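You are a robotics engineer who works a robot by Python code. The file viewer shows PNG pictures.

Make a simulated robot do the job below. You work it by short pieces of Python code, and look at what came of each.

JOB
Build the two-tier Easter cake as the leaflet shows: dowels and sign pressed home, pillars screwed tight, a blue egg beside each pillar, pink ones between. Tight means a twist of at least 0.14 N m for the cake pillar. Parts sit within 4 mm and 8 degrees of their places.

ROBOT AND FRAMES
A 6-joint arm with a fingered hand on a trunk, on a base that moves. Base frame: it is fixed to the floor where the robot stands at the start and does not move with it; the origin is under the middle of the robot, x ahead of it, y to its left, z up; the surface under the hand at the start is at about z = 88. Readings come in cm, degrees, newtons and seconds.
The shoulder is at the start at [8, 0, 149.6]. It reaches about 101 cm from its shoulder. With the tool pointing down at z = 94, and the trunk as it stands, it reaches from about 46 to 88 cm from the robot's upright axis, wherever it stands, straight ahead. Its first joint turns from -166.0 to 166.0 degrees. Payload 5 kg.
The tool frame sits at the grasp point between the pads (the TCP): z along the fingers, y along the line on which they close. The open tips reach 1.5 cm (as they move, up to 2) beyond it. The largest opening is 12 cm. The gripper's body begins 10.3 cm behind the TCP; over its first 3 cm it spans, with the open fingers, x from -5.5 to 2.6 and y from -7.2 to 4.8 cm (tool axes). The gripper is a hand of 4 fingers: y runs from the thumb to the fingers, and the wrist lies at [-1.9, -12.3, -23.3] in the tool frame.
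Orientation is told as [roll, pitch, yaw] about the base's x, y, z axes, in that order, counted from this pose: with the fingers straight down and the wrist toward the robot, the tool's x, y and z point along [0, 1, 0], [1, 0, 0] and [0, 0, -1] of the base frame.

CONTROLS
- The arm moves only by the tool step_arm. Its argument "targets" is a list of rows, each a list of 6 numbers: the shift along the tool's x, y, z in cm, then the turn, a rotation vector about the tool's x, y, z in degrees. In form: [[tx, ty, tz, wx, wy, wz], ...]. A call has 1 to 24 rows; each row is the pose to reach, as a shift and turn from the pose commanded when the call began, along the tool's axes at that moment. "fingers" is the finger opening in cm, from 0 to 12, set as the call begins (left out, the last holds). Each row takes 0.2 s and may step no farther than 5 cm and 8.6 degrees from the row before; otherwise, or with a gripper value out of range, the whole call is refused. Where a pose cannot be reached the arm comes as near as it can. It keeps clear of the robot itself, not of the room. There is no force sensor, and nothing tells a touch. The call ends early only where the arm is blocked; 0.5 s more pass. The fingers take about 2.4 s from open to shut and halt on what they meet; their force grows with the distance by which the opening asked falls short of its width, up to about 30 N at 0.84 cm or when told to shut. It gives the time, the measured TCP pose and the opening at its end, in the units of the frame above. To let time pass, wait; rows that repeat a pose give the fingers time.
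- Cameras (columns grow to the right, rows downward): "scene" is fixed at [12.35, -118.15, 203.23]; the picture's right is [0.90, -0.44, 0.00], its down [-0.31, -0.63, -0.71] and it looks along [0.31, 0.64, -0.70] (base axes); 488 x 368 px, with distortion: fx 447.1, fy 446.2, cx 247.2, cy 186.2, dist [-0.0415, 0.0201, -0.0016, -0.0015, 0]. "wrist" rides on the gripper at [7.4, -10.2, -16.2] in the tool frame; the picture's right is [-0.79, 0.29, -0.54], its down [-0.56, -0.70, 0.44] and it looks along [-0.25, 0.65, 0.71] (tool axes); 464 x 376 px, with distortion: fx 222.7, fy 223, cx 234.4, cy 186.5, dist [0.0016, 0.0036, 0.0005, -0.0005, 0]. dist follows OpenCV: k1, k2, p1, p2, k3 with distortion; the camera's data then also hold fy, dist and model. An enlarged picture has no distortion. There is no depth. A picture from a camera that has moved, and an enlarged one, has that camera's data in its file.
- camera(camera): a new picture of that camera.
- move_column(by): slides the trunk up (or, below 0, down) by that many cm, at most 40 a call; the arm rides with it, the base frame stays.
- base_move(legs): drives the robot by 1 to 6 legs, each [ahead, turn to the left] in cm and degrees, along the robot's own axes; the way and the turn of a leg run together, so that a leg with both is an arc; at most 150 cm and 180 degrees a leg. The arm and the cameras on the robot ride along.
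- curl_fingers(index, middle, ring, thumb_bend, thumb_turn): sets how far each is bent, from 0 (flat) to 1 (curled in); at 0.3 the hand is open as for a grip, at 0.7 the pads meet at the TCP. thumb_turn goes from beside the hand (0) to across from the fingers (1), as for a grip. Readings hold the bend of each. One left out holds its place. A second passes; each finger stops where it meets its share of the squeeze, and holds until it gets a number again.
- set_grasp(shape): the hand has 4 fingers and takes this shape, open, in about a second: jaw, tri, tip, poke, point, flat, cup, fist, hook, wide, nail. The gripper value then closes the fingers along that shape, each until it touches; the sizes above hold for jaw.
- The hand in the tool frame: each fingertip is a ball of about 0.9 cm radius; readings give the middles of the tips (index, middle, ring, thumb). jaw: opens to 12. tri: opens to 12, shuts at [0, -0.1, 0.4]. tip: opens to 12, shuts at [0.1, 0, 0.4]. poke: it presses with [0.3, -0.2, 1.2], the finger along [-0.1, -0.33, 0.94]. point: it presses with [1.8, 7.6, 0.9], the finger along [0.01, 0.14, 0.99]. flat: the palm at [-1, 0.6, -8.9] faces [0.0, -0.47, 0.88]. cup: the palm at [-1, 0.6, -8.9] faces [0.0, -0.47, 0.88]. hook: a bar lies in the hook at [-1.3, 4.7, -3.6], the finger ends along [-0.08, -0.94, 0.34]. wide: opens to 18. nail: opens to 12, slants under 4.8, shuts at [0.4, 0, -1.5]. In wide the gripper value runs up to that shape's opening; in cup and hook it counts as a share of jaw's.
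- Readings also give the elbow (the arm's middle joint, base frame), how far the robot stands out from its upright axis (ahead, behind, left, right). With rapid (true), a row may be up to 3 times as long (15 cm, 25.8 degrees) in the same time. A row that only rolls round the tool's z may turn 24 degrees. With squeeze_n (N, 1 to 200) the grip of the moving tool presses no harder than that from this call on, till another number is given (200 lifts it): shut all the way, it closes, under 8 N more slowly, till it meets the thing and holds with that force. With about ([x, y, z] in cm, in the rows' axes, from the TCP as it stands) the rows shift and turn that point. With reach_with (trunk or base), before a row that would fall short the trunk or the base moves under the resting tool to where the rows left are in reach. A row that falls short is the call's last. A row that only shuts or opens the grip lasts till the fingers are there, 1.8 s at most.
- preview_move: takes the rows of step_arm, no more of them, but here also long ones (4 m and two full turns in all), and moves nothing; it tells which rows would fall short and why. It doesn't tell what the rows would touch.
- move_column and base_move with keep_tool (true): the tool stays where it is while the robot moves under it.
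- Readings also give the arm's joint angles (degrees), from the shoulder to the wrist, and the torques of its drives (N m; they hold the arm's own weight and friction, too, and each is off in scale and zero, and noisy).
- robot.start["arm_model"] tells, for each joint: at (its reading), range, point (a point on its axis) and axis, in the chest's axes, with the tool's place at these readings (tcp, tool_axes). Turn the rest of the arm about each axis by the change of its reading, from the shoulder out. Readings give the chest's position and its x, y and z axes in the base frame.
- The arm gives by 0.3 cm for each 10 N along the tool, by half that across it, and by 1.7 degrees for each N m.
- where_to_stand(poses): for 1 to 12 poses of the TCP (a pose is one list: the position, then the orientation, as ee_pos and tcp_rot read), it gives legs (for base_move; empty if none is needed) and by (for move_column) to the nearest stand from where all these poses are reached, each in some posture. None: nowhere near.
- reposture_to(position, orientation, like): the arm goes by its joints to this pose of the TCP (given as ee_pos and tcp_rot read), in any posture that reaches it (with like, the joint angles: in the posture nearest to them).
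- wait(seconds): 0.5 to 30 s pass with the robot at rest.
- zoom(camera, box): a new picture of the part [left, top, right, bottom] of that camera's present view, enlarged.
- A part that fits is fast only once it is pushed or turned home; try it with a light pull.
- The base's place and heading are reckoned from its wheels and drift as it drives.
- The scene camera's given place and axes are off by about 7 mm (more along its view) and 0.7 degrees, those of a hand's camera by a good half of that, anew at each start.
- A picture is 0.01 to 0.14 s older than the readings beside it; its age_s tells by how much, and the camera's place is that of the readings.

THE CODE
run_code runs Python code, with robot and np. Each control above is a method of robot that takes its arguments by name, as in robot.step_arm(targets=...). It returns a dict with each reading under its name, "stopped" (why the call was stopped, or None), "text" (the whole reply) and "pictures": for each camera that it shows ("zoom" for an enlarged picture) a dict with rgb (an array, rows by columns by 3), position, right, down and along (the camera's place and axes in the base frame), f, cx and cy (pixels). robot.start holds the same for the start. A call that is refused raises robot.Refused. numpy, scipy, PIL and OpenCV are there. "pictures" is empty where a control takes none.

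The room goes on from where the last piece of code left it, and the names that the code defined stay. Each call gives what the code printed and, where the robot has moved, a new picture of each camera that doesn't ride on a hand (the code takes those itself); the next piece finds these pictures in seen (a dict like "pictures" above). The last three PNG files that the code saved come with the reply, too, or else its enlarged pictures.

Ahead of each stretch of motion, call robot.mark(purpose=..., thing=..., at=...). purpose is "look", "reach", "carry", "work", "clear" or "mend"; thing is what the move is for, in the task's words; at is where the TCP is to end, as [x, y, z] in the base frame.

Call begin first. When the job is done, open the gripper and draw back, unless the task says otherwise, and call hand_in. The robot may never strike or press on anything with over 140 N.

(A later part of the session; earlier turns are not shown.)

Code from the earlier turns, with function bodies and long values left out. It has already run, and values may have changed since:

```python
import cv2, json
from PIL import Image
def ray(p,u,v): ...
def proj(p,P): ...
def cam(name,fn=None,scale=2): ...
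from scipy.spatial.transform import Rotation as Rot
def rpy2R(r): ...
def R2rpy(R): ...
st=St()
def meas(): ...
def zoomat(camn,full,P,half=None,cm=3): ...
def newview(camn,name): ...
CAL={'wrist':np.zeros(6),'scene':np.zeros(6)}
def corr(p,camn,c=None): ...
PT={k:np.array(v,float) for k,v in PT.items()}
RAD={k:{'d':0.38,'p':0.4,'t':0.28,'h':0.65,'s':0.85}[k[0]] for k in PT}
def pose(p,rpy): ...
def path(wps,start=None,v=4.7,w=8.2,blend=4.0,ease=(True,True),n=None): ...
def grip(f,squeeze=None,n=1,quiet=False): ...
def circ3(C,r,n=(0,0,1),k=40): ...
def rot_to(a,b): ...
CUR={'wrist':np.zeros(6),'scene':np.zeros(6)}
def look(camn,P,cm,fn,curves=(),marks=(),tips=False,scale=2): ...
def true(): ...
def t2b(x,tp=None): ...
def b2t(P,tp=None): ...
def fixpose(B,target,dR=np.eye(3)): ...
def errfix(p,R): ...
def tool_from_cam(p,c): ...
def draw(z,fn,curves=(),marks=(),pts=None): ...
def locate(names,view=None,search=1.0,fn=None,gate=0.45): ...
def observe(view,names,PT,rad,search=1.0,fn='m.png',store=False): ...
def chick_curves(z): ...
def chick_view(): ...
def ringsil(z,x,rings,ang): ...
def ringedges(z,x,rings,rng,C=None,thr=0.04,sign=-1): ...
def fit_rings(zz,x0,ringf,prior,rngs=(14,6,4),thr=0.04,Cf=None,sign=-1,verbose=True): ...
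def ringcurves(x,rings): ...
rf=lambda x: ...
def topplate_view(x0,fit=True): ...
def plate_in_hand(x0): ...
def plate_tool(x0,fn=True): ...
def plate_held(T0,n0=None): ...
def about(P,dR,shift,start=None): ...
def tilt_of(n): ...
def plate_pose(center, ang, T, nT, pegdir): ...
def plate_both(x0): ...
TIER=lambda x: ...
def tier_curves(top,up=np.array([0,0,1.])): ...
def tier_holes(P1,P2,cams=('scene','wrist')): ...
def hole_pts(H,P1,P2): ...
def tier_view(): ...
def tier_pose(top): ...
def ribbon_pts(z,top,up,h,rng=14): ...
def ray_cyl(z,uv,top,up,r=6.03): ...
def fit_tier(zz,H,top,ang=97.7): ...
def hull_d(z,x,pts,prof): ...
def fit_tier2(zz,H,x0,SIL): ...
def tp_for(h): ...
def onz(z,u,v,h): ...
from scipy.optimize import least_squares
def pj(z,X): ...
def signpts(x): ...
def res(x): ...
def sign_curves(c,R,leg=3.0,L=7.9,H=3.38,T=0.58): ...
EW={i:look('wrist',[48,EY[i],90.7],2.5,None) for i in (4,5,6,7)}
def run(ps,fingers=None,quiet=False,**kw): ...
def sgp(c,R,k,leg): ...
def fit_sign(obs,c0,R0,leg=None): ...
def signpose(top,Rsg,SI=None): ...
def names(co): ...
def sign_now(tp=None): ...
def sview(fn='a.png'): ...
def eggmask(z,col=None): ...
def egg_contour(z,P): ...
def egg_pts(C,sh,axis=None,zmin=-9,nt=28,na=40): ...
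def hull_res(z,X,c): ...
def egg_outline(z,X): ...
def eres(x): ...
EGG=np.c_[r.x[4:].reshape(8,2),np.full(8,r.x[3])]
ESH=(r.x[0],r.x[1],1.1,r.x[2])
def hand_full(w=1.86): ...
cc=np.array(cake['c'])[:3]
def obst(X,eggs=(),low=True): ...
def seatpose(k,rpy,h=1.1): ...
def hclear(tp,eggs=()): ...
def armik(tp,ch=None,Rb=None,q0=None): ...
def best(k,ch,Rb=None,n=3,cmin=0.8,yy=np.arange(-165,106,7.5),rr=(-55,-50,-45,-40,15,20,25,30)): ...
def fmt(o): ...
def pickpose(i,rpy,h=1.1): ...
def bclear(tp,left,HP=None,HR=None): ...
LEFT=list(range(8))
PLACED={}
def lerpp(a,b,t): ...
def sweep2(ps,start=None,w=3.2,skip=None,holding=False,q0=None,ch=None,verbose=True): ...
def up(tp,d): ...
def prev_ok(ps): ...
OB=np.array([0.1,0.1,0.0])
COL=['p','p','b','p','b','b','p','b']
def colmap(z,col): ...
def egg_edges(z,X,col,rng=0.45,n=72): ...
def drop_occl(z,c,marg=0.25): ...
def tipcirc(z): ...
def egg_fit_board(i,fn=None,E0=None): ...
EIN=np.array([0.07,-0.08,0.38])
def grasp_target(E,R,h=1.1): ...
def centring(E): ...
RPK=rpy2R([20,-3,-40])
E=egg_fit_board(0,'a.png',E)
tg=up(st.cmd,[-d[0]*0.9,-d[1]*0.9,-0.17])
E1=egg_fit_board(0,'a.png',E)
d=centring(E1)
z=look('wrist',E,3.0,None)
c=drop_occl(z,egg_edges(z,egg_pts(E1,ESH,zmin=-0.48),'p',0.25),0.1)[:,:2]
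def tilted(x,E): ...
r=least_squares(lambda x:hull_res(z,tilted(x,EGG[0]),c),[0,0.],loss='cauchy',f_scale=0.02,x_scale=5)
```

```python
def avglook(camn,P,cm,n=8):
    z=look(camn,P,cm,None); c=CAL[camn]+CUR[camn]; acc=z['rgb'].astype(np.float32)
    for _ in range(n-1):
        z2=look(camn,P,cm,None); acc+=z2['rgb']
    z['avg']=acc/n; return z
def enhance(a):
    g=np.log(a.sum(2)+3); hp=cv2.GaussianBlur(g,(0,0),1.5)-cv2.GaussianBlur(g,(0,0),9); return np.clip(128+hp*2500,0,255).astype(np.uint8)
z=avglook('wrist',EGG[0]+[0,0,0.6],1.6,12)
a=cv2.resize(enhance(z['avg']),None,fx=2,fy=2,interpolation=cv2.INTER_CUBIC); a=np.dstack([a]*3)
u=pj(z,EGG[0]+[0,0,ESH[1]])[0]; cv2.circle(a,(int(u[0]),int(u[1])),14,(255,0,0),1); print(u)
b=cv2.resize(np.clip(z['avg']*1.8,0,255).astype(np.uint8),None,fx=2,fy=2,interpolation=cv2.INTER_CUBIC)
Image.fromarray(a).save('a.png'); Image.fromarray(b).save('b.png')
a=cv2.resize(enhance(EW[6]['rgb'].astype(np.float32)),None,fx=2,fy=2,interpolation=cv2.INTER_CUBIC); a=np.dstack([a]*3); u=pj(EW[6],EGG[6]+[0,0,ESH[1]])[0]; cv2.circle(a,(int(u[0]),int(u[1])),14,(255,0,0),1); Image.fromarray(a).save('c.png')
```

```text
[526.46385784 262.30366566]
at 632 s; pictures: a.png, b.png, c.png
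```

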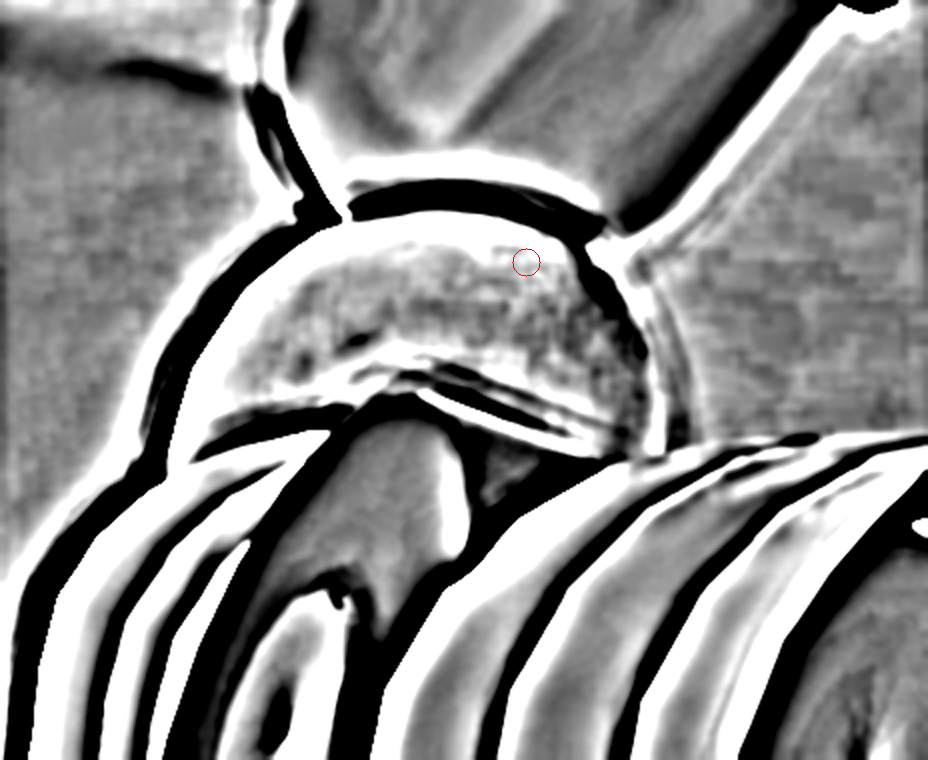

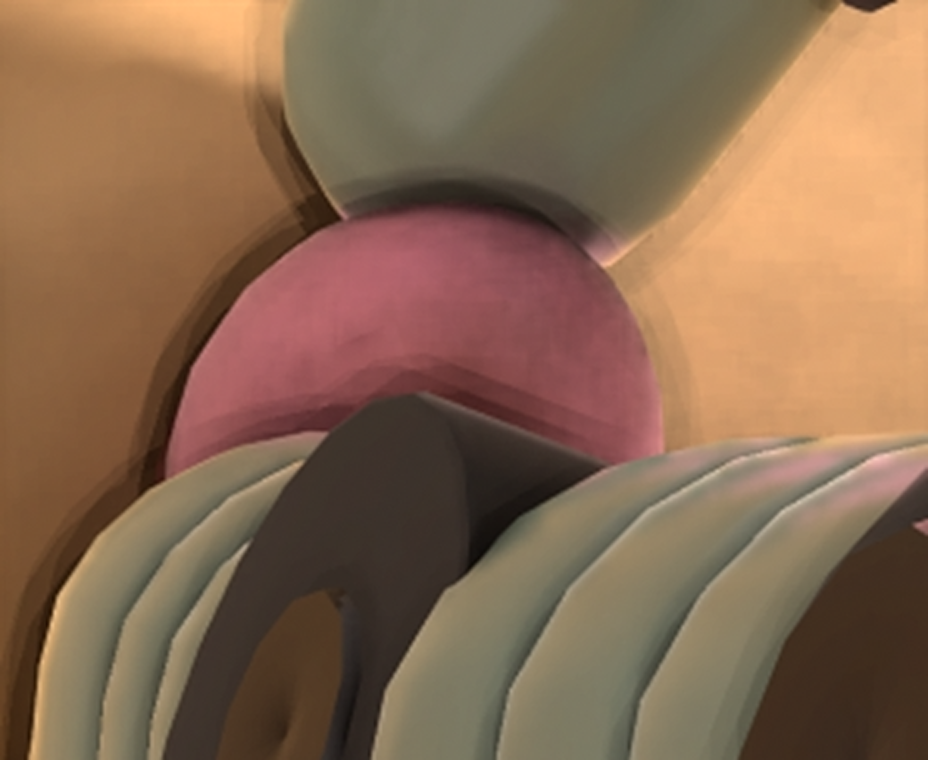

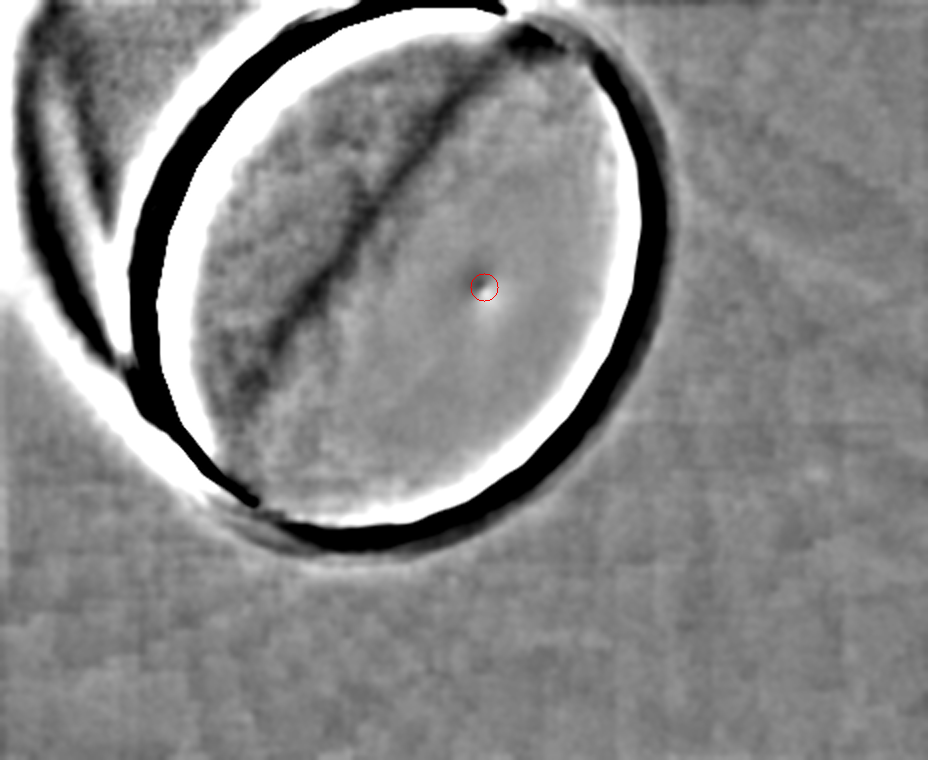

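```python
E1=egg_fit_board(0,None,E1); tp=true()
EH=(b2t((E1+EGG[0])/2,tp),tp[1].T@np.array([0,0,1.])); print(EH)
def seat_target(k,yaw,dh=0.0,EH_=None,base=None):
    c_,a_=EH_ or EH; R=rpy2R([base[0],base[1],yaw]); R=rot_to(R@a_,np.array([0,0,1.]))@R
    return (np.r_[PT['s%d'%k][:2],96.88+0.48+dh]-R@c_,R)
def outw(k): v=PT['s%d'%k]-cc; v[2]=0; return v/np.linalg.norm(v)
LEFT.remove(0)
sp=seat_target(6,-85,0,base=(20,-3)); print(sp[0],R2rpy(sp[1]))
OC=np.array([0.15,0.2,0.0])
def carry_path(wps,blend):
    ps=path([up(st.cmd,[0,0,1.4])],v=0.9,ease=(True,False))
    return ps+path(wps,start=ps[-1],ease=(False,True),blend=blend)
ps=carry_path([up(st.cmd,[0,-1.5,6.5]),pose([49,-15,100.5],[20,-3,-48]),pose([44.5,-50,102],[20,-3,-68]),up(sp,outw(6)*3.5+[0,0,3.5]),up(sp,np.array([0,0,1.3])-OC)],[3,8,8,2.5])
o,q=sweep2(ps,w=1.5,holding=True); print(o[:,3].round(0),o[:,0].round(1)); prev_ok(ps)
```

```text
egg 0 seen [47.95 22.87 90.33] diff [-0.06  0.13  0.  ] inliers 35 / 36
(array([-0.21739163, -0.06654301,  1.07339911]), array([ 0.34407748,  0.05002229, -0.93760784]))
[ 48.13120698 -68.11149736  98.44455561] [ 20.1518122   -2.86726256 -85.00776963]
rows 24 cake 1.9@23 board 1.3@0 ikerr 0.01 margin 12@13 arm 12.1 maxdq 9 elbow z 109 q [ 50.  12. 100.  -8. -69.  40.]
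[27. 26. 21. 19. 19. 20. 21. 23. 22. 18. 16. 14. 13. 12. 13. 14. 16. 18.
 22. 26. 32. 37. 44. 46.] [ 2.2  2.9  4.8  8.   8.9  9.2  9.6  9.9 10.2 10.6 10.9 11.2 11.6 13.1
 13.3 13.5 12.8  9.9  7.   4.7  3.7  3.7  3.4  1.9]
would fall short: row 15, 16, 17, 18, 19, 20, 21 (row 15: the arm would meet the robot's body; short by 4.8 cm and 3.0 degrees; another posture of the arm reaches the last pose; with reach_with the robot looks for a place from which the rows are in reach)
at 632 s; pictures: scene, 3014_zoom.png
```

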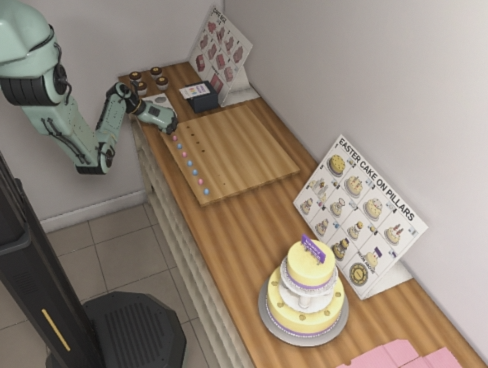

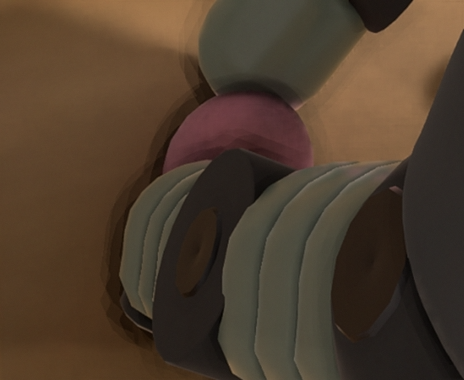

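```python
for xm in (54,57,60):
    ps=carry_path([up(st.cmd,[0.5,-1.5,6.5]),pose([xm,-10,101],[18,-3,-48]),pose([xm-1,-36,102],[18,-3,-58]),pose([45,-56,102],[20,-3,-74]),up(sp,outw(6)*3.3+[0,0,3.3]),up(sp,np.array([0,0,1.3])-OC)],[3,8,8,5,2.5])
    o,q=sweep2(ps,w=1.5,holding=True); print(o[:,3].round(0))
    if prev_ok(ps): break
```

```text
rows 24 cake 1.9@23 board 1.3@0 ikerr 0.01 margin 19@13 arm 12.1 maxdq 9 elbow z 109 q [ 50.  12. 100.  -8. -69.  40.]
[27. 26. 21. 20. 20. 20. 21. 22. 24. 24. 22. 20. 20. 19. 20. 20. 21. 22.
 24. 27. 32. 37. 44. 46.]
every row is in reach
at 632 s; pictures: scene
```

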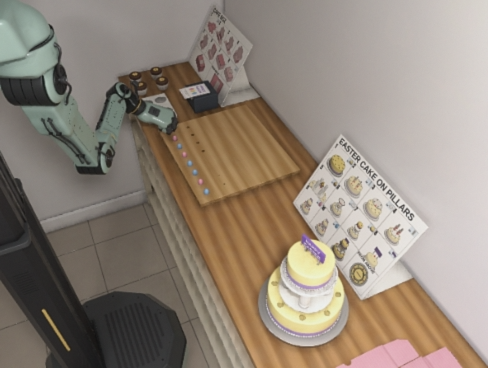

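```python
robot.mark(purpose='carry',thing='pink egg',at=sp[0].round(1).tolist())
run(ps[:2])
def egg_model(tp=None,EH_=None):
    tp=tp or true(); c_,a_=EH_ or EH; return t2b(c_,tp),tp[1]@a_
Ec,Ea=egg_model(); z=look('wrist',Ec,3,None); draw(z,'a.png',curves=[egg_outline(z,egg_pts(Ec,ESH,axis=Ea))]+tipcirc(z))
```

```text
t 632.5 pos [47.86, 22.63, 92.84] rot [20.0, -3.1, -39.8] w 1.18 | err [0.15 0.13 0.08] [-0.08  0.06  0.  ]
   tips [[0.19, 1.32, 0.55], [-1.1, -0.31, -6.99], [-3.24, -0.49, -7.72], [0.08, -1.65, 0.28]] q [-63.3, 17.2, 0.0, 81.7, -43.1, -89.0, 105.6] tau [-0.9, 19.38, 1.53, 8.18, -1.24, 0.14, 0.28]
at 633 s; pictures: scene, a.png
```

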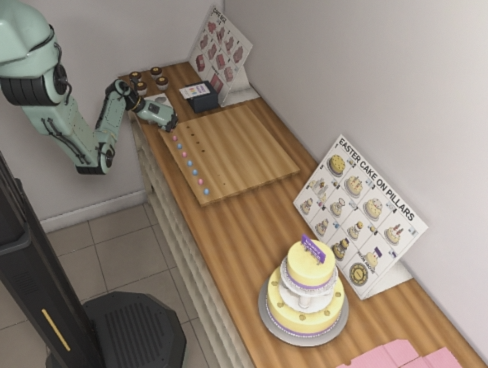

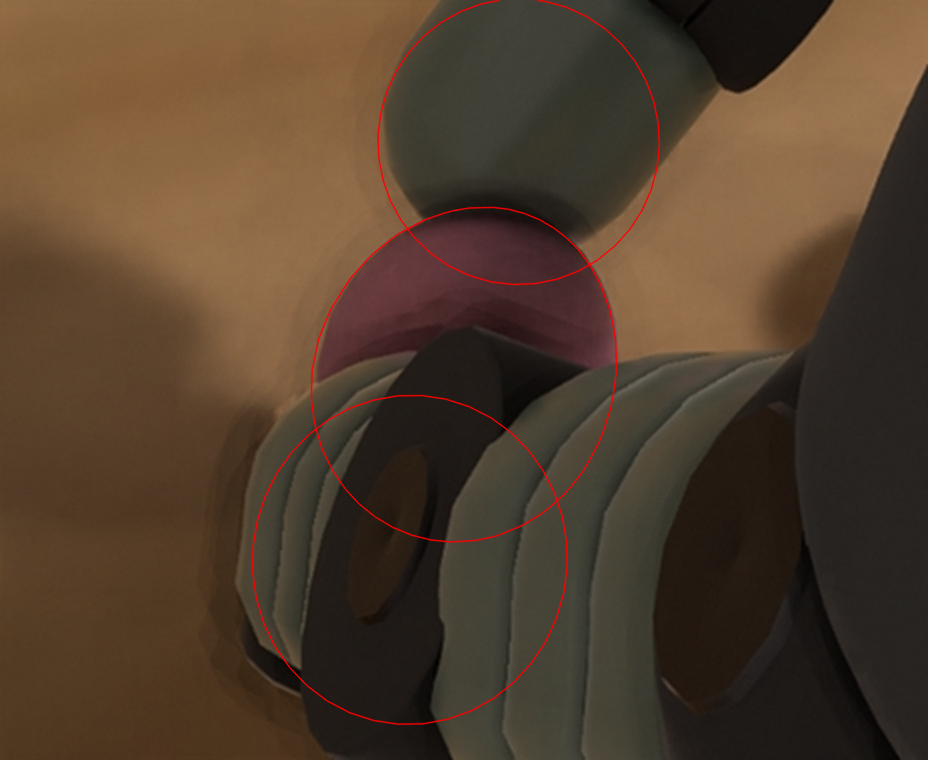

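```python
ps=path([up(st.cmd,[0.5,-1.5,5.1]),pose([54,-10,101],[18,-3,-48]),pose([53,-36,102],[18,-3,-58]),pose([45,-56,102],[20,-3,-74]),up(sp,outw(6)*3.3+[0,0,3.3]),up(sp,np.array([0,0,1.3])-OC)],blend=[3,8,8,5,2.5])
o,q=sweep2(ps,w=1.5,holding=True); assert prev_ok(ps)
run(ps+[ps[-1]])
def free_seats(): return ['s%d'%k for k in range(8) if k not in PLACED]
def seat_view(k,loc=True):
    if loc: ob=locate([s_ for s_ in free_seats() if s_!='s%d'%k],fn='/tmp/m.jpg')
    Ec,Ea=egg_model(); S_=PT['s%d'%k]; print('egg - seat',(Ec-S_-[0,0,0.48]).round(2),'axis',np.degrees(Ea[:2]).round(1))
    Z=[]
    for cn,fn in (('wrist','a.png'),('scene','b.png')):
        z=look(cn,(Ec+S_)/2,3,None); draw(z,fn,curves=[egg_outline(z,egg_pts(Ec,ESH,axis=Ea)),circ3(S_,0.86,np.array([0,0,1.]))]+tipcirc(z)); Z.append(z)
    return Z
Z=seat_view(6); w=cam('wrist','c.png')
```

```text
rows 23 cake 1.9@22 board 2.8@0 ikerr 0.00 margin 19@11 arm 12.1 maxdq 8 elbow z 109 q [ 50.  12. 100.  -8. -69.  40.]
every row is in reach
t 637.7 pos [47.94, -68.35, 99.77] rot [19.9, -2.9, -85.1] w 1.17 | err [-0.04 -0.04  0.03] [-0.05  0.25 -0.1 ]
   tips [[0.19, 1.32, 0.55], [-1.1, -0.31, -6.99], [-3.24, -0.49, -7.72], [0.11, -1.46, 0.24]] q [50.0, 12.6, 0.0, 100.0, -8.4, -69.6, 40.6] tau [-1.52, 18.4, 2.28, 9.84, -0.09, 1.48, 0.23]
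pnp [-0.05 -0.03 -0.09  0.01 -0.06 -0.03] {'s0': 0.3, 's7': 0.3}
true-meas [ 0.02  0.02 -0.1 ] true-cmd [-0.02 -0.02 -0.08] [ 0.06  0.21 -0.03]
egg - seat [-0.17 -0.22  1.23] axis [ 0.2 -0.1]
at 638 s; pictures: scene, a.png, b.png, c.png
```

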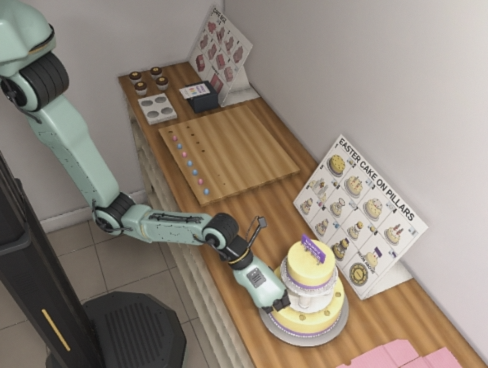

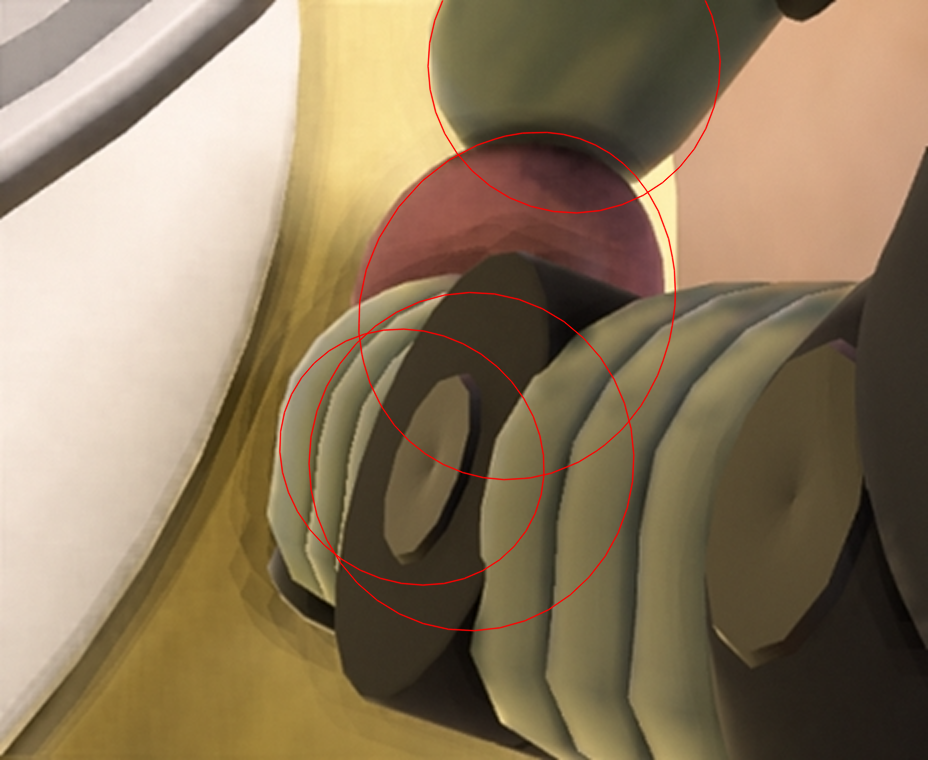

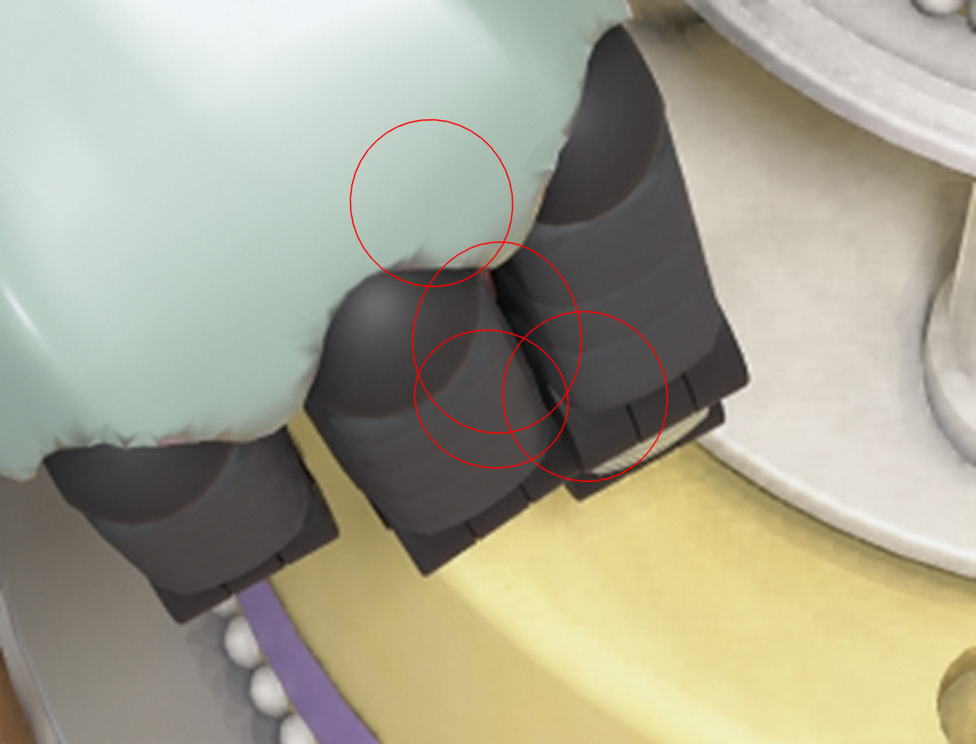

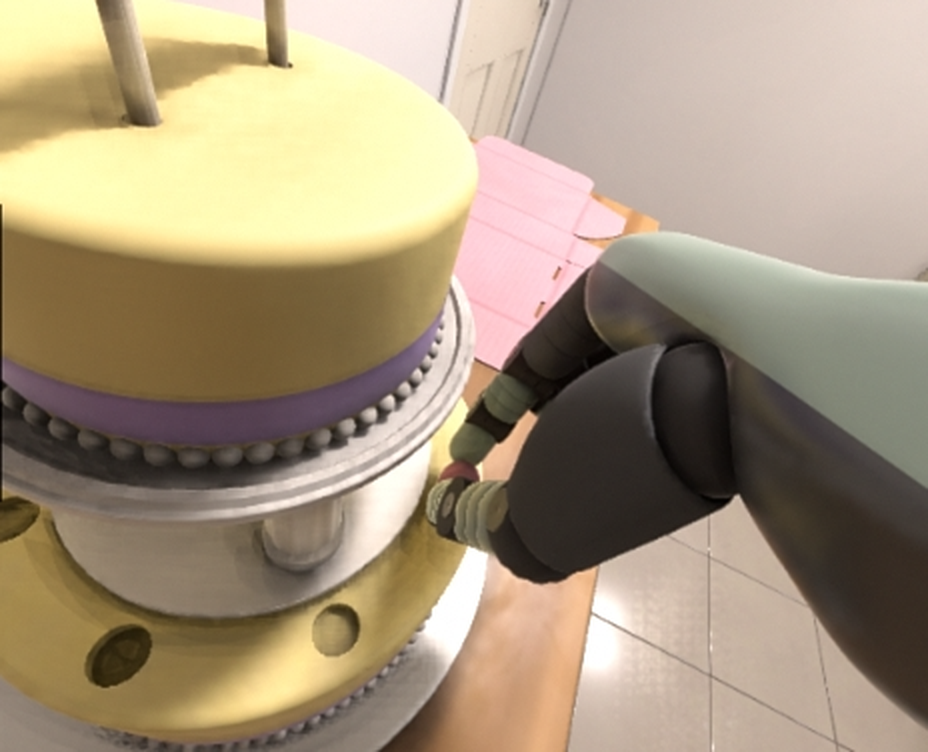

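```python
def egg_in_hand(col,z=None,fn=None,sig=(0.06,0.06,0.3),tilt=False):
    global EH
    tp=true(); Ec,Ea=egg_model(); z=z or look('wrist',Ec,3,None)
    u=tp[1][:,1]-Ea*(tp[1][:,1]@Ea); u/=np.linalg.norm(u); v=np.cross(Ea,u)
    x=np.zeros(5)
    def mod(x):
        a_=Ea+np.radians(x[3])*u+np.radians(x[4])*v; a_/=np.linalg.norm(a_); return Ec+x[0]*u+x[1]*v+x[2]*Ea,a_
    for rng in (0.35,0.2):
        C_,a_=mod(x); c=drop_occl(z,egg_edges(z,egg_pts(C_,ESH,axis=a_),col,rng),0.15)[:,:2]
        def f(x):
            C_,a_=mod(x); rr=hull_res(z,egg_pts(C_,ESH,axis=a_),c); rr=0.02*np.sign(rr)*np.sqrt(np.log1p((rr/0.02)**2))
            return np.r_[rr/0.02/np.sqrt(len(c)/6),x[:3]/np.array(sig),x[3:]/(8 if tilt else 0.01)]
        x=least_squares(f,x,x_scale=[.1,.1,.1,3,3]).x
    C_,a_=mod(x); print('in hand: shift along %.2f across %.2f up %.2f tilt %.1f %.1f'%tuple(x),'pts',len(c),'res %.3f'%np.median(np.abs(hull_res(z,egg_pts(C_,ESH,axis=a_),c))))
    EH=(b2t(C_,tp),tp[1].T@a_)
    if fn: draw(z,fn,curves=[egg_outline(z,egg_pts(C_,ESH,axis=a_))],pts=c)
egg_in_hand('p',Z[0])
def seat_move(k,dh,v=0.6,gain=1.0,level=True):
    Ec,Ea=egg_model(); T_=np.r_[PT['s%d'%k][:2],96.88+0.48+dh]; T_[:2]=Ec[:2]+gain*(T_[:2]-Ec[:2])
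    tg=fixpose(Ec,T_,rot_to(Ea,np.array([0,0,1.])) if level else np.eye(3)); return tg
tg=seat_move(6,0.45); mid_=(np.r_[tg[0][:2],(tg[0][2]+st.cmd[0][2])/2],tg[1])
run([mid_,tg,tg])
Z=seat_view(6); egg_in_hand('p',Z[0]); print((egg_model()[0]-PT['s6']-[0,0,0.48]).round(2))
```

```text
in hand: shift along -0.01 across 0.04 up -0.10 tilt -0.0 -0.0 pts 35 res 0.006
t 638.4 pos [48.27, -68.23, 98.88] rot [19.9, -2.8, -85.1] w 1.17 | err [ 0.16 -0.13 -0.2 ] [ 0.11  0.47 -0.1 ]
   tips [[0.19, 1.32, 0.55], [-1.1, -0.31, -6.99], [-3.24, -0.49, -7.72], [0.11, -1.46, 0.24]] q [49.6, 12.3, 0.0, 99.2, -8.7, -68.5, 41.1] tau [-0.64, 18.44, 2.14, 9.13, -0.02, 1.32, 0.13]
pnp [ 0.06  0.03 -0.11 -0.   -0.03 -0.08] {'s0': 0.4, 's7': 0.4}
true-meas [-0.09  0.14  0.07] true-cmd [ 0.07  0.01 -0.13] [ 0.09  0.4  -0.05]
egg - seat [0.09 0.03 0.4 ] axis [ 0.2 -0. ]
in hand: shift along -0.01 across 0.01 up 0.01 tilt -0.0 -0.0 pts 35 res 0.009
[0.1  0.04 0.42]
at 638 s; pictures: scene, a.png, b.png
```

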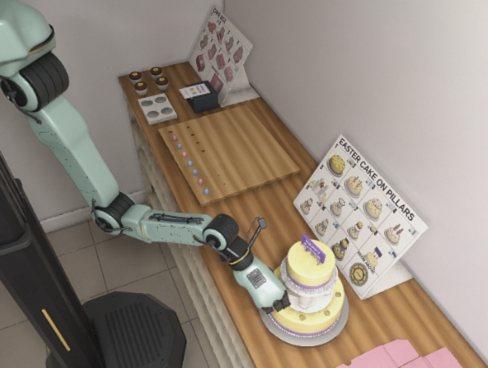

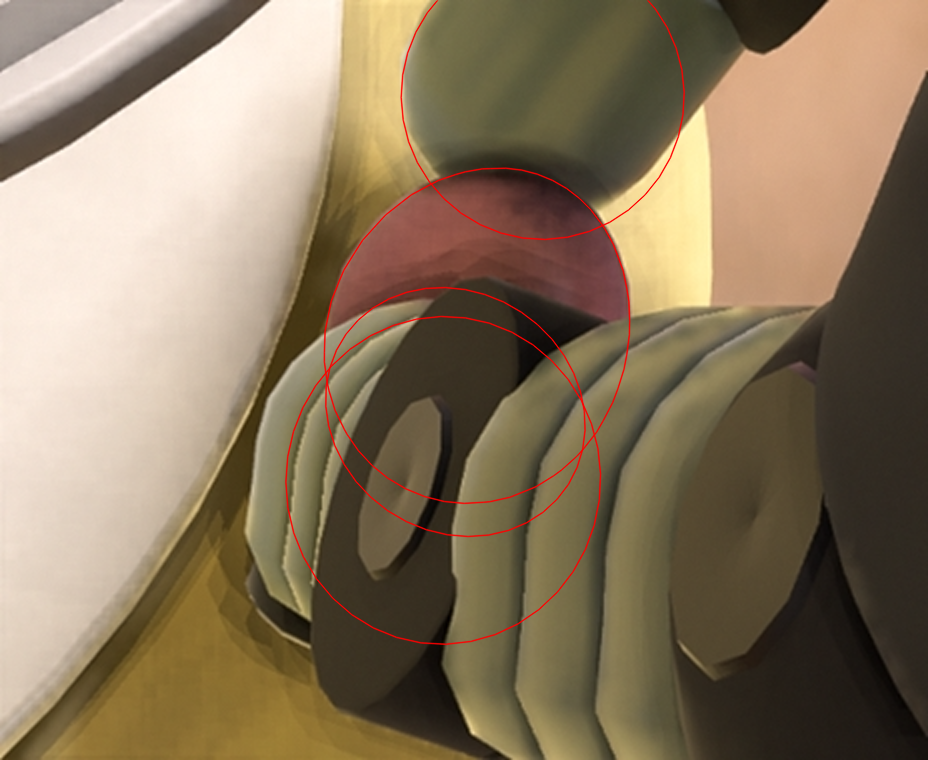

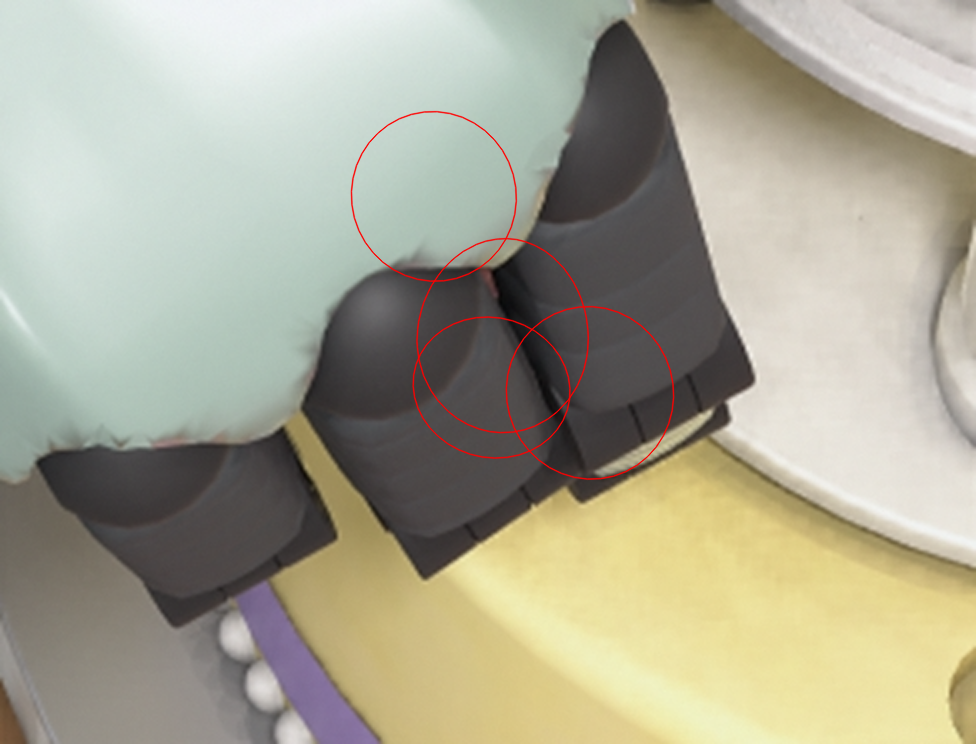

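```python
tg=seat_move(6,0.02,gain=0.8,level=False); run([tg,tg])
Z=seat_view(6); egg_in_hand('p',Z[0]); print((egg_model()[0]-PT['s6']-[0,0,0.48]).round(2))
```

```text
t 638.9 pos [48.2, -68.33, 98.68] rot [19.9, -2.9, -85.1] w 1.17 | err [ 0.17 -0.2  -0.01] [ 0.01  0.46 -0.11]
   tips [[0.19, 1.32, 0.55], [-1.1, -0.31, -6.99], [-3.24, -0.49, -7.72], [0.11, -1.46, 0.24]] q [49.6, 12.1, 0.0, 99.0, -8.7, -68.0, 41.1] tau [-0.66, 17.66, 1.45, 9.81, -0.04, 1.47, 0.34]
pnp [ 0.04  0.01 -0.13 -0.   -0.04 -0.06] {'s0': 0.3, 's7': 0.3}
true-meas [-0.08  0.26 -0.07] true-cmd [ 0.09  0.06 -0.08] [ 0.17  0.37 -0.01]
egg - seat [0.03 0.06 0.08] axis [ 0.2 -0.1]
in hand: shift along -0.01 across 0.00 up 0.02 tilt -0.0 -0.0 pts 35 res 0.010
[0.03 0.06 0.1 ]
at 639 s; pictures: scene, a.png, b.png
```

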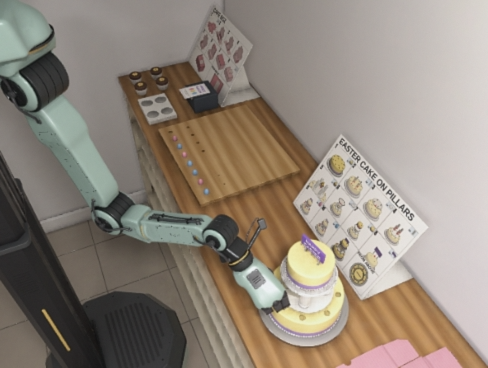

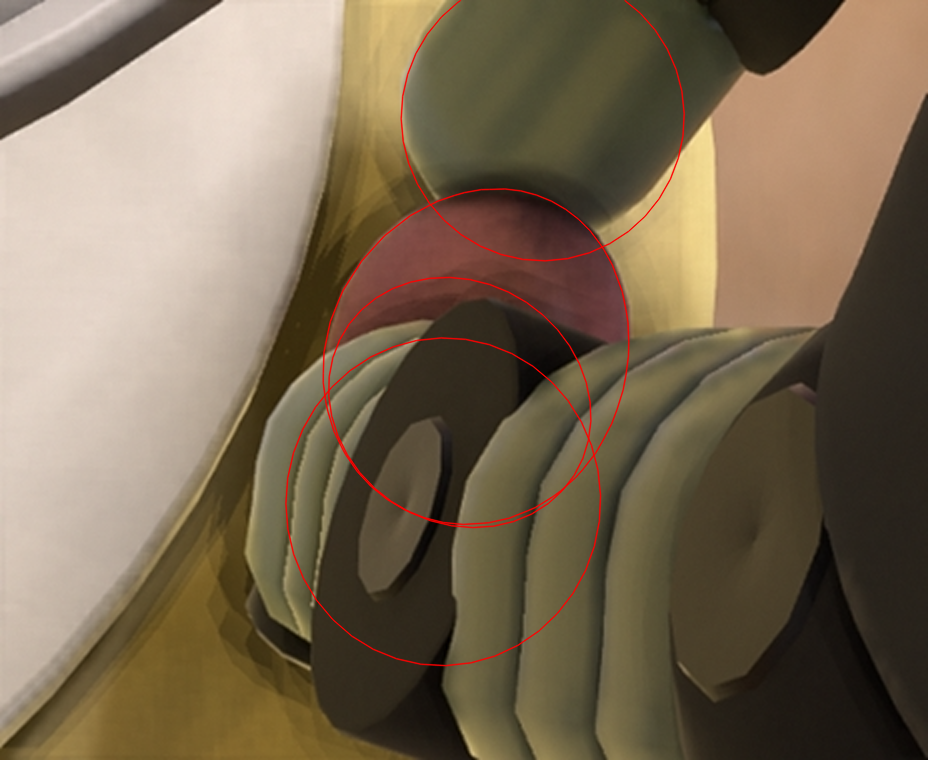

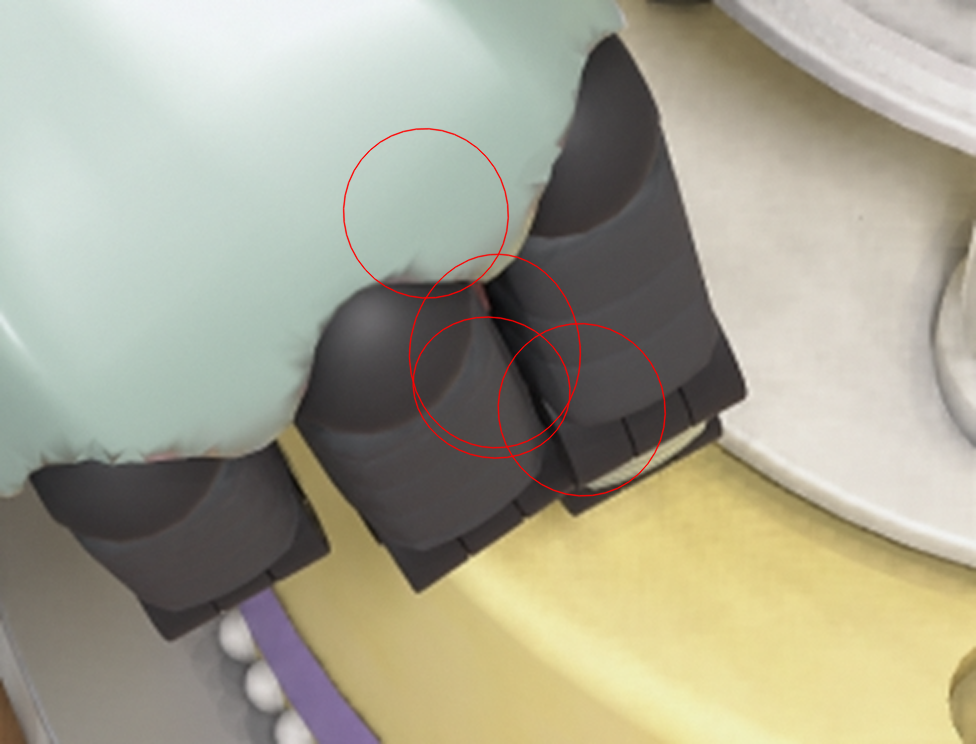

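```python
robot.mark(purpose='clear',thing='pink egg',at=(st.cmd[0]+outw(6)*3.3+[0,0,3.5]).round(1).tolist())
grip(2.8,6)
ob=locate([s_ for s_ in free_seats() if s_!='s6'],fn='/tmp/m.jpg')
S_=PT['s6']; Ec=np.r_[S_[:2],97.36]
z=look('wrist',Ec,3,None); draw(z,'a.png',curves=[egg_outline(z,egg_pts(Ec,ESH)),circ3(S_,0.86,np.array([0,0,1.]))])
```

```text
t 640.4 pos [48.2, -68.33, 98.69] rot [19.9, -2.9, -85.1] w 2.87 | err [ 0.17 -0.2   0.  ] [ 0.01  0.46 -0.11]
   tips [[0.0, 2.26, 0.49], [-1.12, -0.38, -5.73], [-3.33, -0.86, -6.57], [-0.01, -2.42, 0.4]] q [49.6, 12.1, 0.0, 99.0, -8.7, -68.0, 41.2] tau [-1.29, 17.59, 1.9, 9.7, -0.1, 1.3, 0.05]
pnp [ 0.04  0.01 -0.12  0.   -0.04 -0.06] {'s0': 0.3, 's7': 0.4}
true-meas [-0.08  0.26 -0.07] true-cmd [ 0.09  0.06 -0.07] [ 0.18  0.38 -0.02]
at 640 s; pictures: scene, a.png
```

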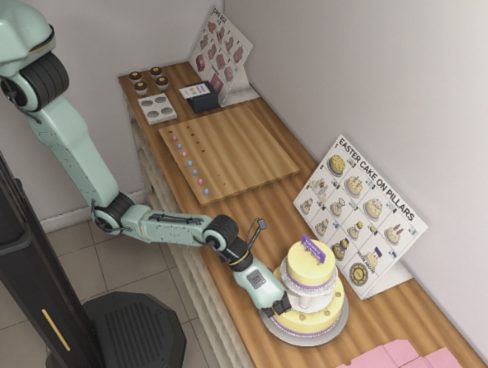

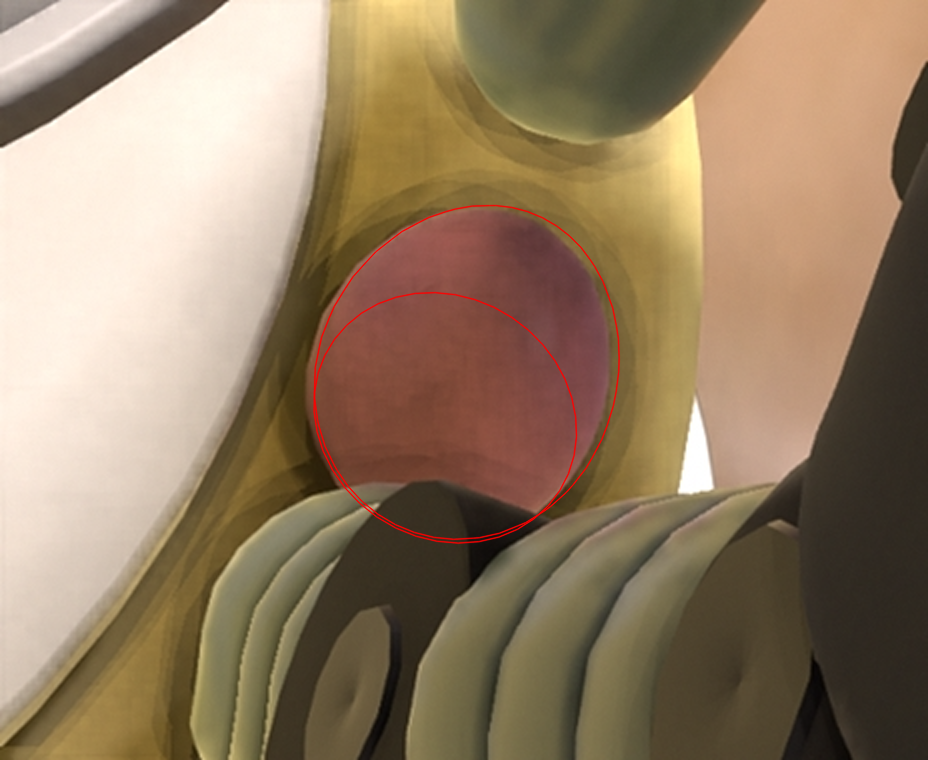

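```python
PLACED[6]=np.r_[PT['s6'][:2],97.36]
def leave(k,d=3.3):
    ps=path([up(st.cmd,[0,0,1.6]+outw(k)*0.3)],v=1.2,ease=(True,False)); return ps,up(st.cmd,outw(k)*d+[0,0,4.0])
pk=pickpose(3,[-47,-3,20])
ps0,w0=leave(6)
for xm in (54,57,60):
    ps=ps0+path([w0,pose([45.5,-56,103],[18,-3,-70]),pose([xm-1,-36,102],[0,-3,-35]),pose([xm,-12,100],[-30,-3,5]),up(pk,[0.5,-1,5.5]),up(pk,np.array([0,0,2.6])-OB)],start=ps0[-1],ease=(False,True),blend=[2.5,5,8,8,2])
    o,q=sweep2(ps,w=3.0,skip=3); print(o[:,3].round(0),o[:,0].round(1))
    if prev_ok(ps): break
```

```text
rows 21 cake 0.4@0 board 3.6@20 ikerr 0.01 margin 21@9 arm 12.2 maxdq 8 elbow z 109 q [-61.   8.  90. -58. -88.  22.]
[46. 45. 38. 32. 27. 24. 22. 22. 21. 21. 21. 22. 23. 25. 28. 30. 29. 27.
 26. 26. 27.] [ 0.4  0.5  1.4  2.7  2.6  3.1  5.   8.1 11.9 14.  13.7 13.3 12.9 11.
 10.6  9.9  9.2  8.3  7.4  5.7  4. ]
every row is in reach
at 640 s; pictures: scene
```

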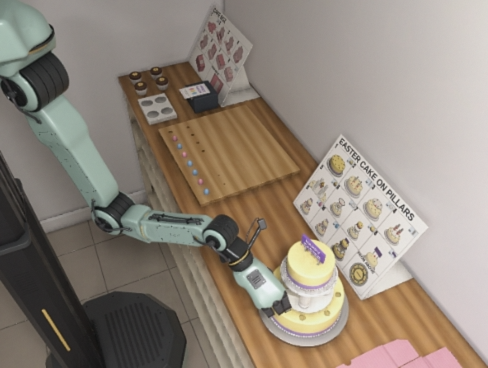

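```python
robot.mark(purpose='reach',thing='pink egg',at=pk[0].round(1).tolist())
run(ps+[ps[-1]])
def egg_fit_seat(k,col,cams=('scene',),fn=None,E0=None,loose=False):
    S_=np.r_[PT['s%d'%k][:2],97.36]; x=np.zeros(5); Zs=[look(cn,S_+[0,0,0.3],2.5,None) for cn in cams]
    def mod(x):
        a_=np.r_[np.radians(x[3:5]),1]; a_/=np.linalg.norm(a_); return S_+x[:3]+0.15*(a_-[0,0,1]),a_
    def pts(x):
        C_,a_=mod(x); X=egg_pts(C_,ESH,axis=a_,nt=40); X=X[X[:,2]>96.88]; return np.r_[X,circ3(np.r_[S_[:2],96.88],0.82,np.array([0,0,1.]))]
    for rng in (0.45,0.2):
        cs=[egg_edges(z,pts(x),col,rng)[:,:2] for z in Zs]
        def f(x):
            rr=np.concatenate([hull_res(z,pts(x),c) for z,c in zip(Zs,cs)]); rr=np.sign(rr)*np.sqrt(np.log1p((rr/0.02)**2))
            return np.r_[rr/np.sqrt(len(rr)/10/len(Zs)),x[:3]/np.array([0.04,0.04,0.05]),x[3:]/15]
        x=least_squares(f,x,x_scale=[.1,.1,.1,3,3],diff_step=None).x
    print('seat',k,'offset',x[:3].round(2),'tilt',x[3:].round(1),[len(c) for c in cs])
    ims=[]
    for z,c in zip(Zs,cs):
        draw(z,'/tmp/t.jpg',curves=[egg_outline(z,pts(np.zeros(5)))]); im=np.array(Image.open('/tmp/t.jpg')); u=pj(z,S_+[0,0,0.3])[0].astype(int)
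        h=int(1.8*z['f']*2/((S_-z['position'])@z['along'])); im=im[max(0,u[1]-h):u[1]+h,max(0,u[0]-h):u[0]+h]; ims.append(cv2.resize(im,(400,400),interpolation=cv2.INTER_CUBIC))
    if fn: Image.fromarray(np.hstack(ims)).save(fn)
    return x,ims
x,_=egg_fit_seat(6,'p',fn='b.png')
E=egg_fit_board(3,'a.png'); w=cam('wrist','c.png')
```

```text
t 645.1 pos [48.32, 6.63, 93.94] rot [-47.1, -2.8, 20.1] w 2.87 | err [ 0.27 -0.07  0.08] [-0.16  0.15  0.09]
   tips [[0.0, 2.26, 0.49], [-1.16, -0.37, -5.58], [-3.27, -0.77, -6.51], [-0.01, -2.42, 0.4]] q [-60.1, 8.1, 0.0, 89.5, -58.3, -87.4, 20.9] tau [-0.19, 14.07, 1.78, 9.23, -1.37, 0.27, 0.2]
seat 6 offset [ 0.   -0.05 -0.04] tilt [ 0.2 -2.9] [72]
egg 3 seen [47.74  6.9  90.33] diff [-0.43  0.34  0.  ] inliers 56 / 72
at 645 s; pictures: scene, b.png, a.png, c.png
```

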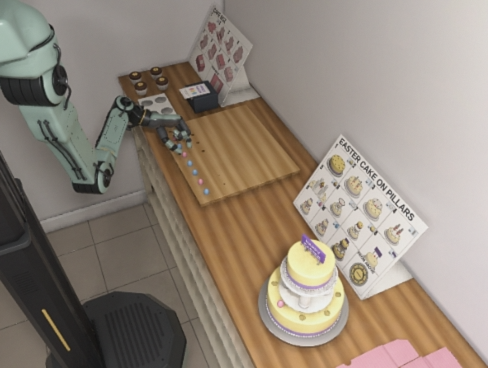

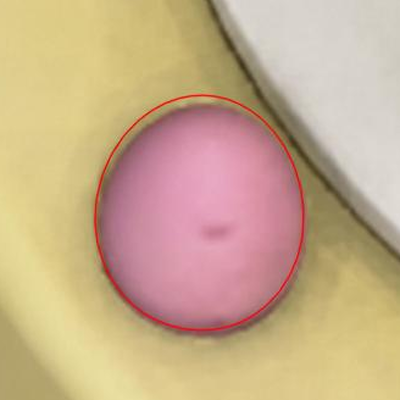

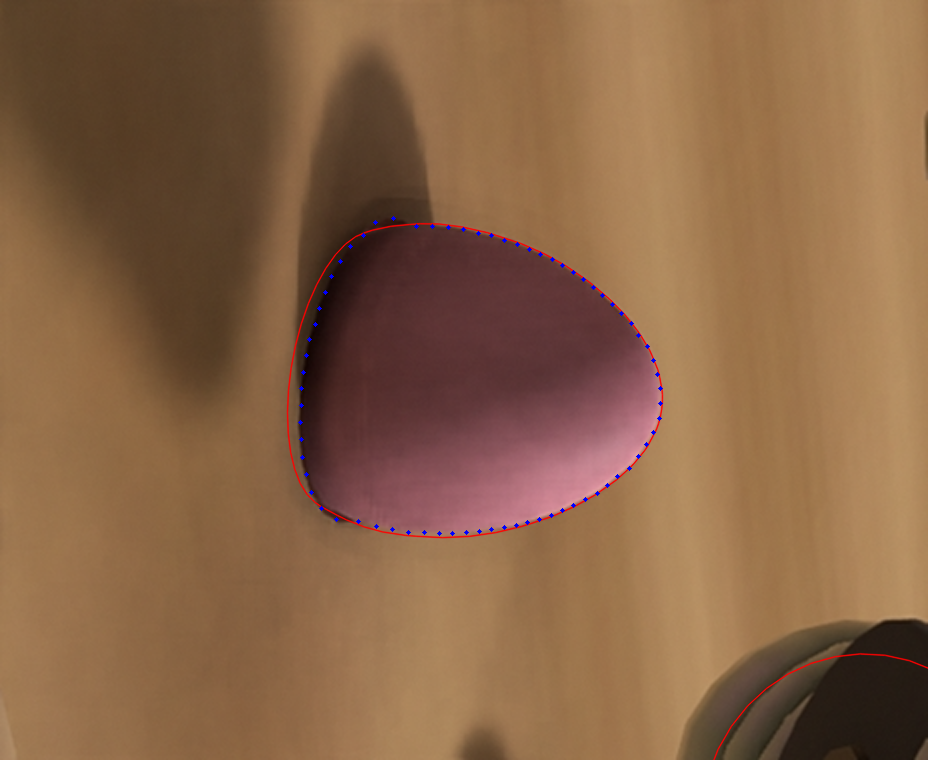

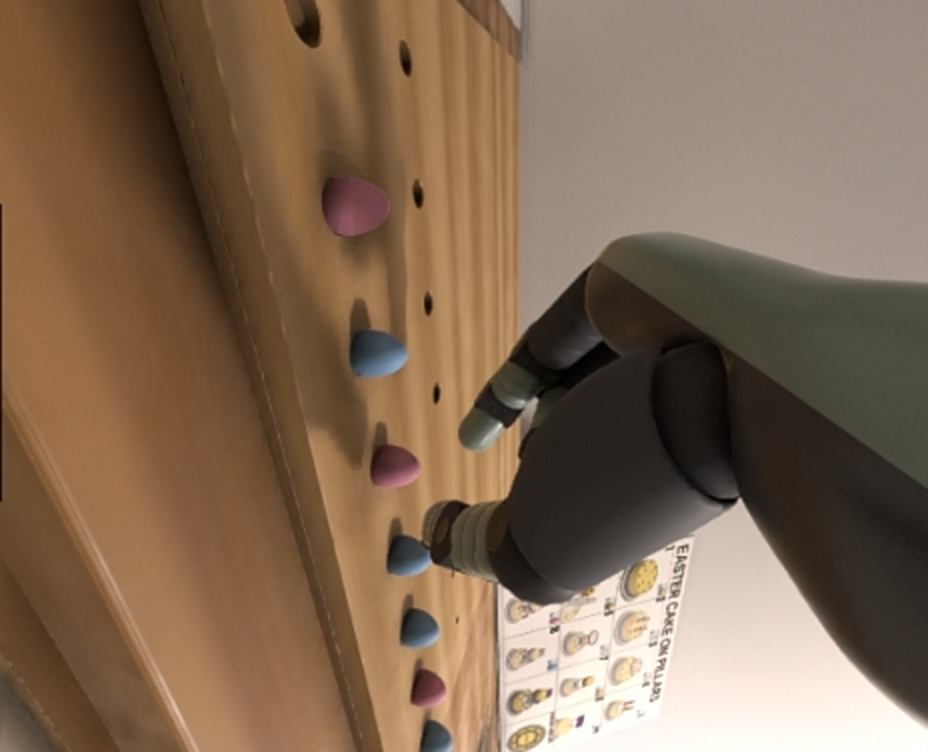

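```python
def locate_eggs(items,sig=(0.2,0.2),fn=None,holes=(),rng0=0.6):
    # items: list of (centre, colour, zmin)
    p=newview('wrist','tmp'); c=np.zeros(6); full=corr(p,'wrist'); Zs=[]
    for C_,col,zm in items:
        dep=(C_-full['position'])@full['along']
        if dep<5: continue
        uv=proj(full,C_+[0,0,0.5])[0]; m=1.7*full['f']/dep+3
        if not(m<uv[0]<464-m and m<uv[1]<376-m): continue
        Zs.append((zoomat('wrist',full,C_+[0,0,0.5],cm=2.6),egg_pts(C_,ESH,zmin=zm,nt=22,na=28),col))
    ob=observe('tmp',list(holes),PT,RAD,search=1.0,fn='/tmp/m.jpg') if holes else {}
    for rng in (rng0,0.25):
        D=[]
        for z,X,col in Zs:
            zc=corr(z,'wrist',CAL['wrist']+c); e=egg_edges(zc,X,col,rng,n=40)
            e=drop_occl(zc,e,0.2)[:,:2] if len(e) else e
            if len(e)>=14: D.append((z,X,e))
        def f(c):
            out=[]
            for z,X,e in D:
                zc=corr(z,'wrist',CAL['wrist']+c); rr=hull_res(zc,X,e); out.append(np.sign(rr)*np.sqrt(np.log1p((rr/0.025)**2))*np.sqrt(5/40))
            q=corr(p,'wrist',CAL['wrist']+c); Rc=np.array([q['right'],q['down'],q['along']]).T
            for n in ob:
                C_=(PT[n]-q['position'])@Rc; rr=(C_[:2]/C_[2]-ob[n])*C_[2]; out.append(np.sign(rr)*np.sqrt(np.log1p((rr/0.03)**2))*1.5)
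            return np.r_[np.concatenate(out),c[:3]/sig[0],c[3:]/sig[1]]
        if not D and not ob: print('nothing seen'); return None
        c=least_squares(f,c,x_scale=0.1,max_nfev=30).x
    CUR['wrist']=c; st.true=tool_from_cam(p,c); pm,R=meas()
    print('eggs',[(len(e),round(float(np.median(np.abs(hull_res(corr(z,'wrist',CAL['wrist']+c),X,e)))),3)) for z,X,e in D],list(ob),'c',c.round(2))
    print('true-meas',(st.true[0]-pm).round(2),'true-cmd',(st.true[0]-st.cmd[0]).round(2),Rot.from_matrix(st.true[1]@st.cmd[1].T).as_rotvec(degrees=True).round(2))
    if fn:
        ims=[]
        for z,X,e in D:
            zc=corr(z,'wrist',CAL['wrist']+c); zc['scale']=1; draw(zc,'/tmp/t.jpg',curves=[egg_outline(zc,X)],pts=e); ims.append(cv2.resize(np.array(Image.open('/tmp/t.jpg')),(348,282)))
        while len(ims)%3: ims.append(ims[0]*0)
        Image.fromarray(np.vstack([np.hstack(ims[i:i+3]) for i in range(0,len(ims),3)])).save(fn)
    return c
def board_items(): return [(EGG[j],COL[j],-0.48) for j in LEFT]
c=locate_eggs(board_items(),fn='a.png')
zz=look('scene',EGG[3]+[0,0,2],5,'b.png',tips=True,curves=[circ3(EGG[3],0.93,np.array([0,0,1.]))])
```

```text
eggs [(40, 0.008), (34, 0.005), (40, 0.009), (17, 0.004), (23, 0.007), (40, 0.016)] [] c [ 0.1   0.05  0.17 -0.    0.15 -0.23]
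true-meas [ 0.13 -0.09  0.06] true-cmd [ 0.41 -0.16  0.14] [-0.26  0.22  0.13]
at 645 s; pictures: a.png, b.png
```

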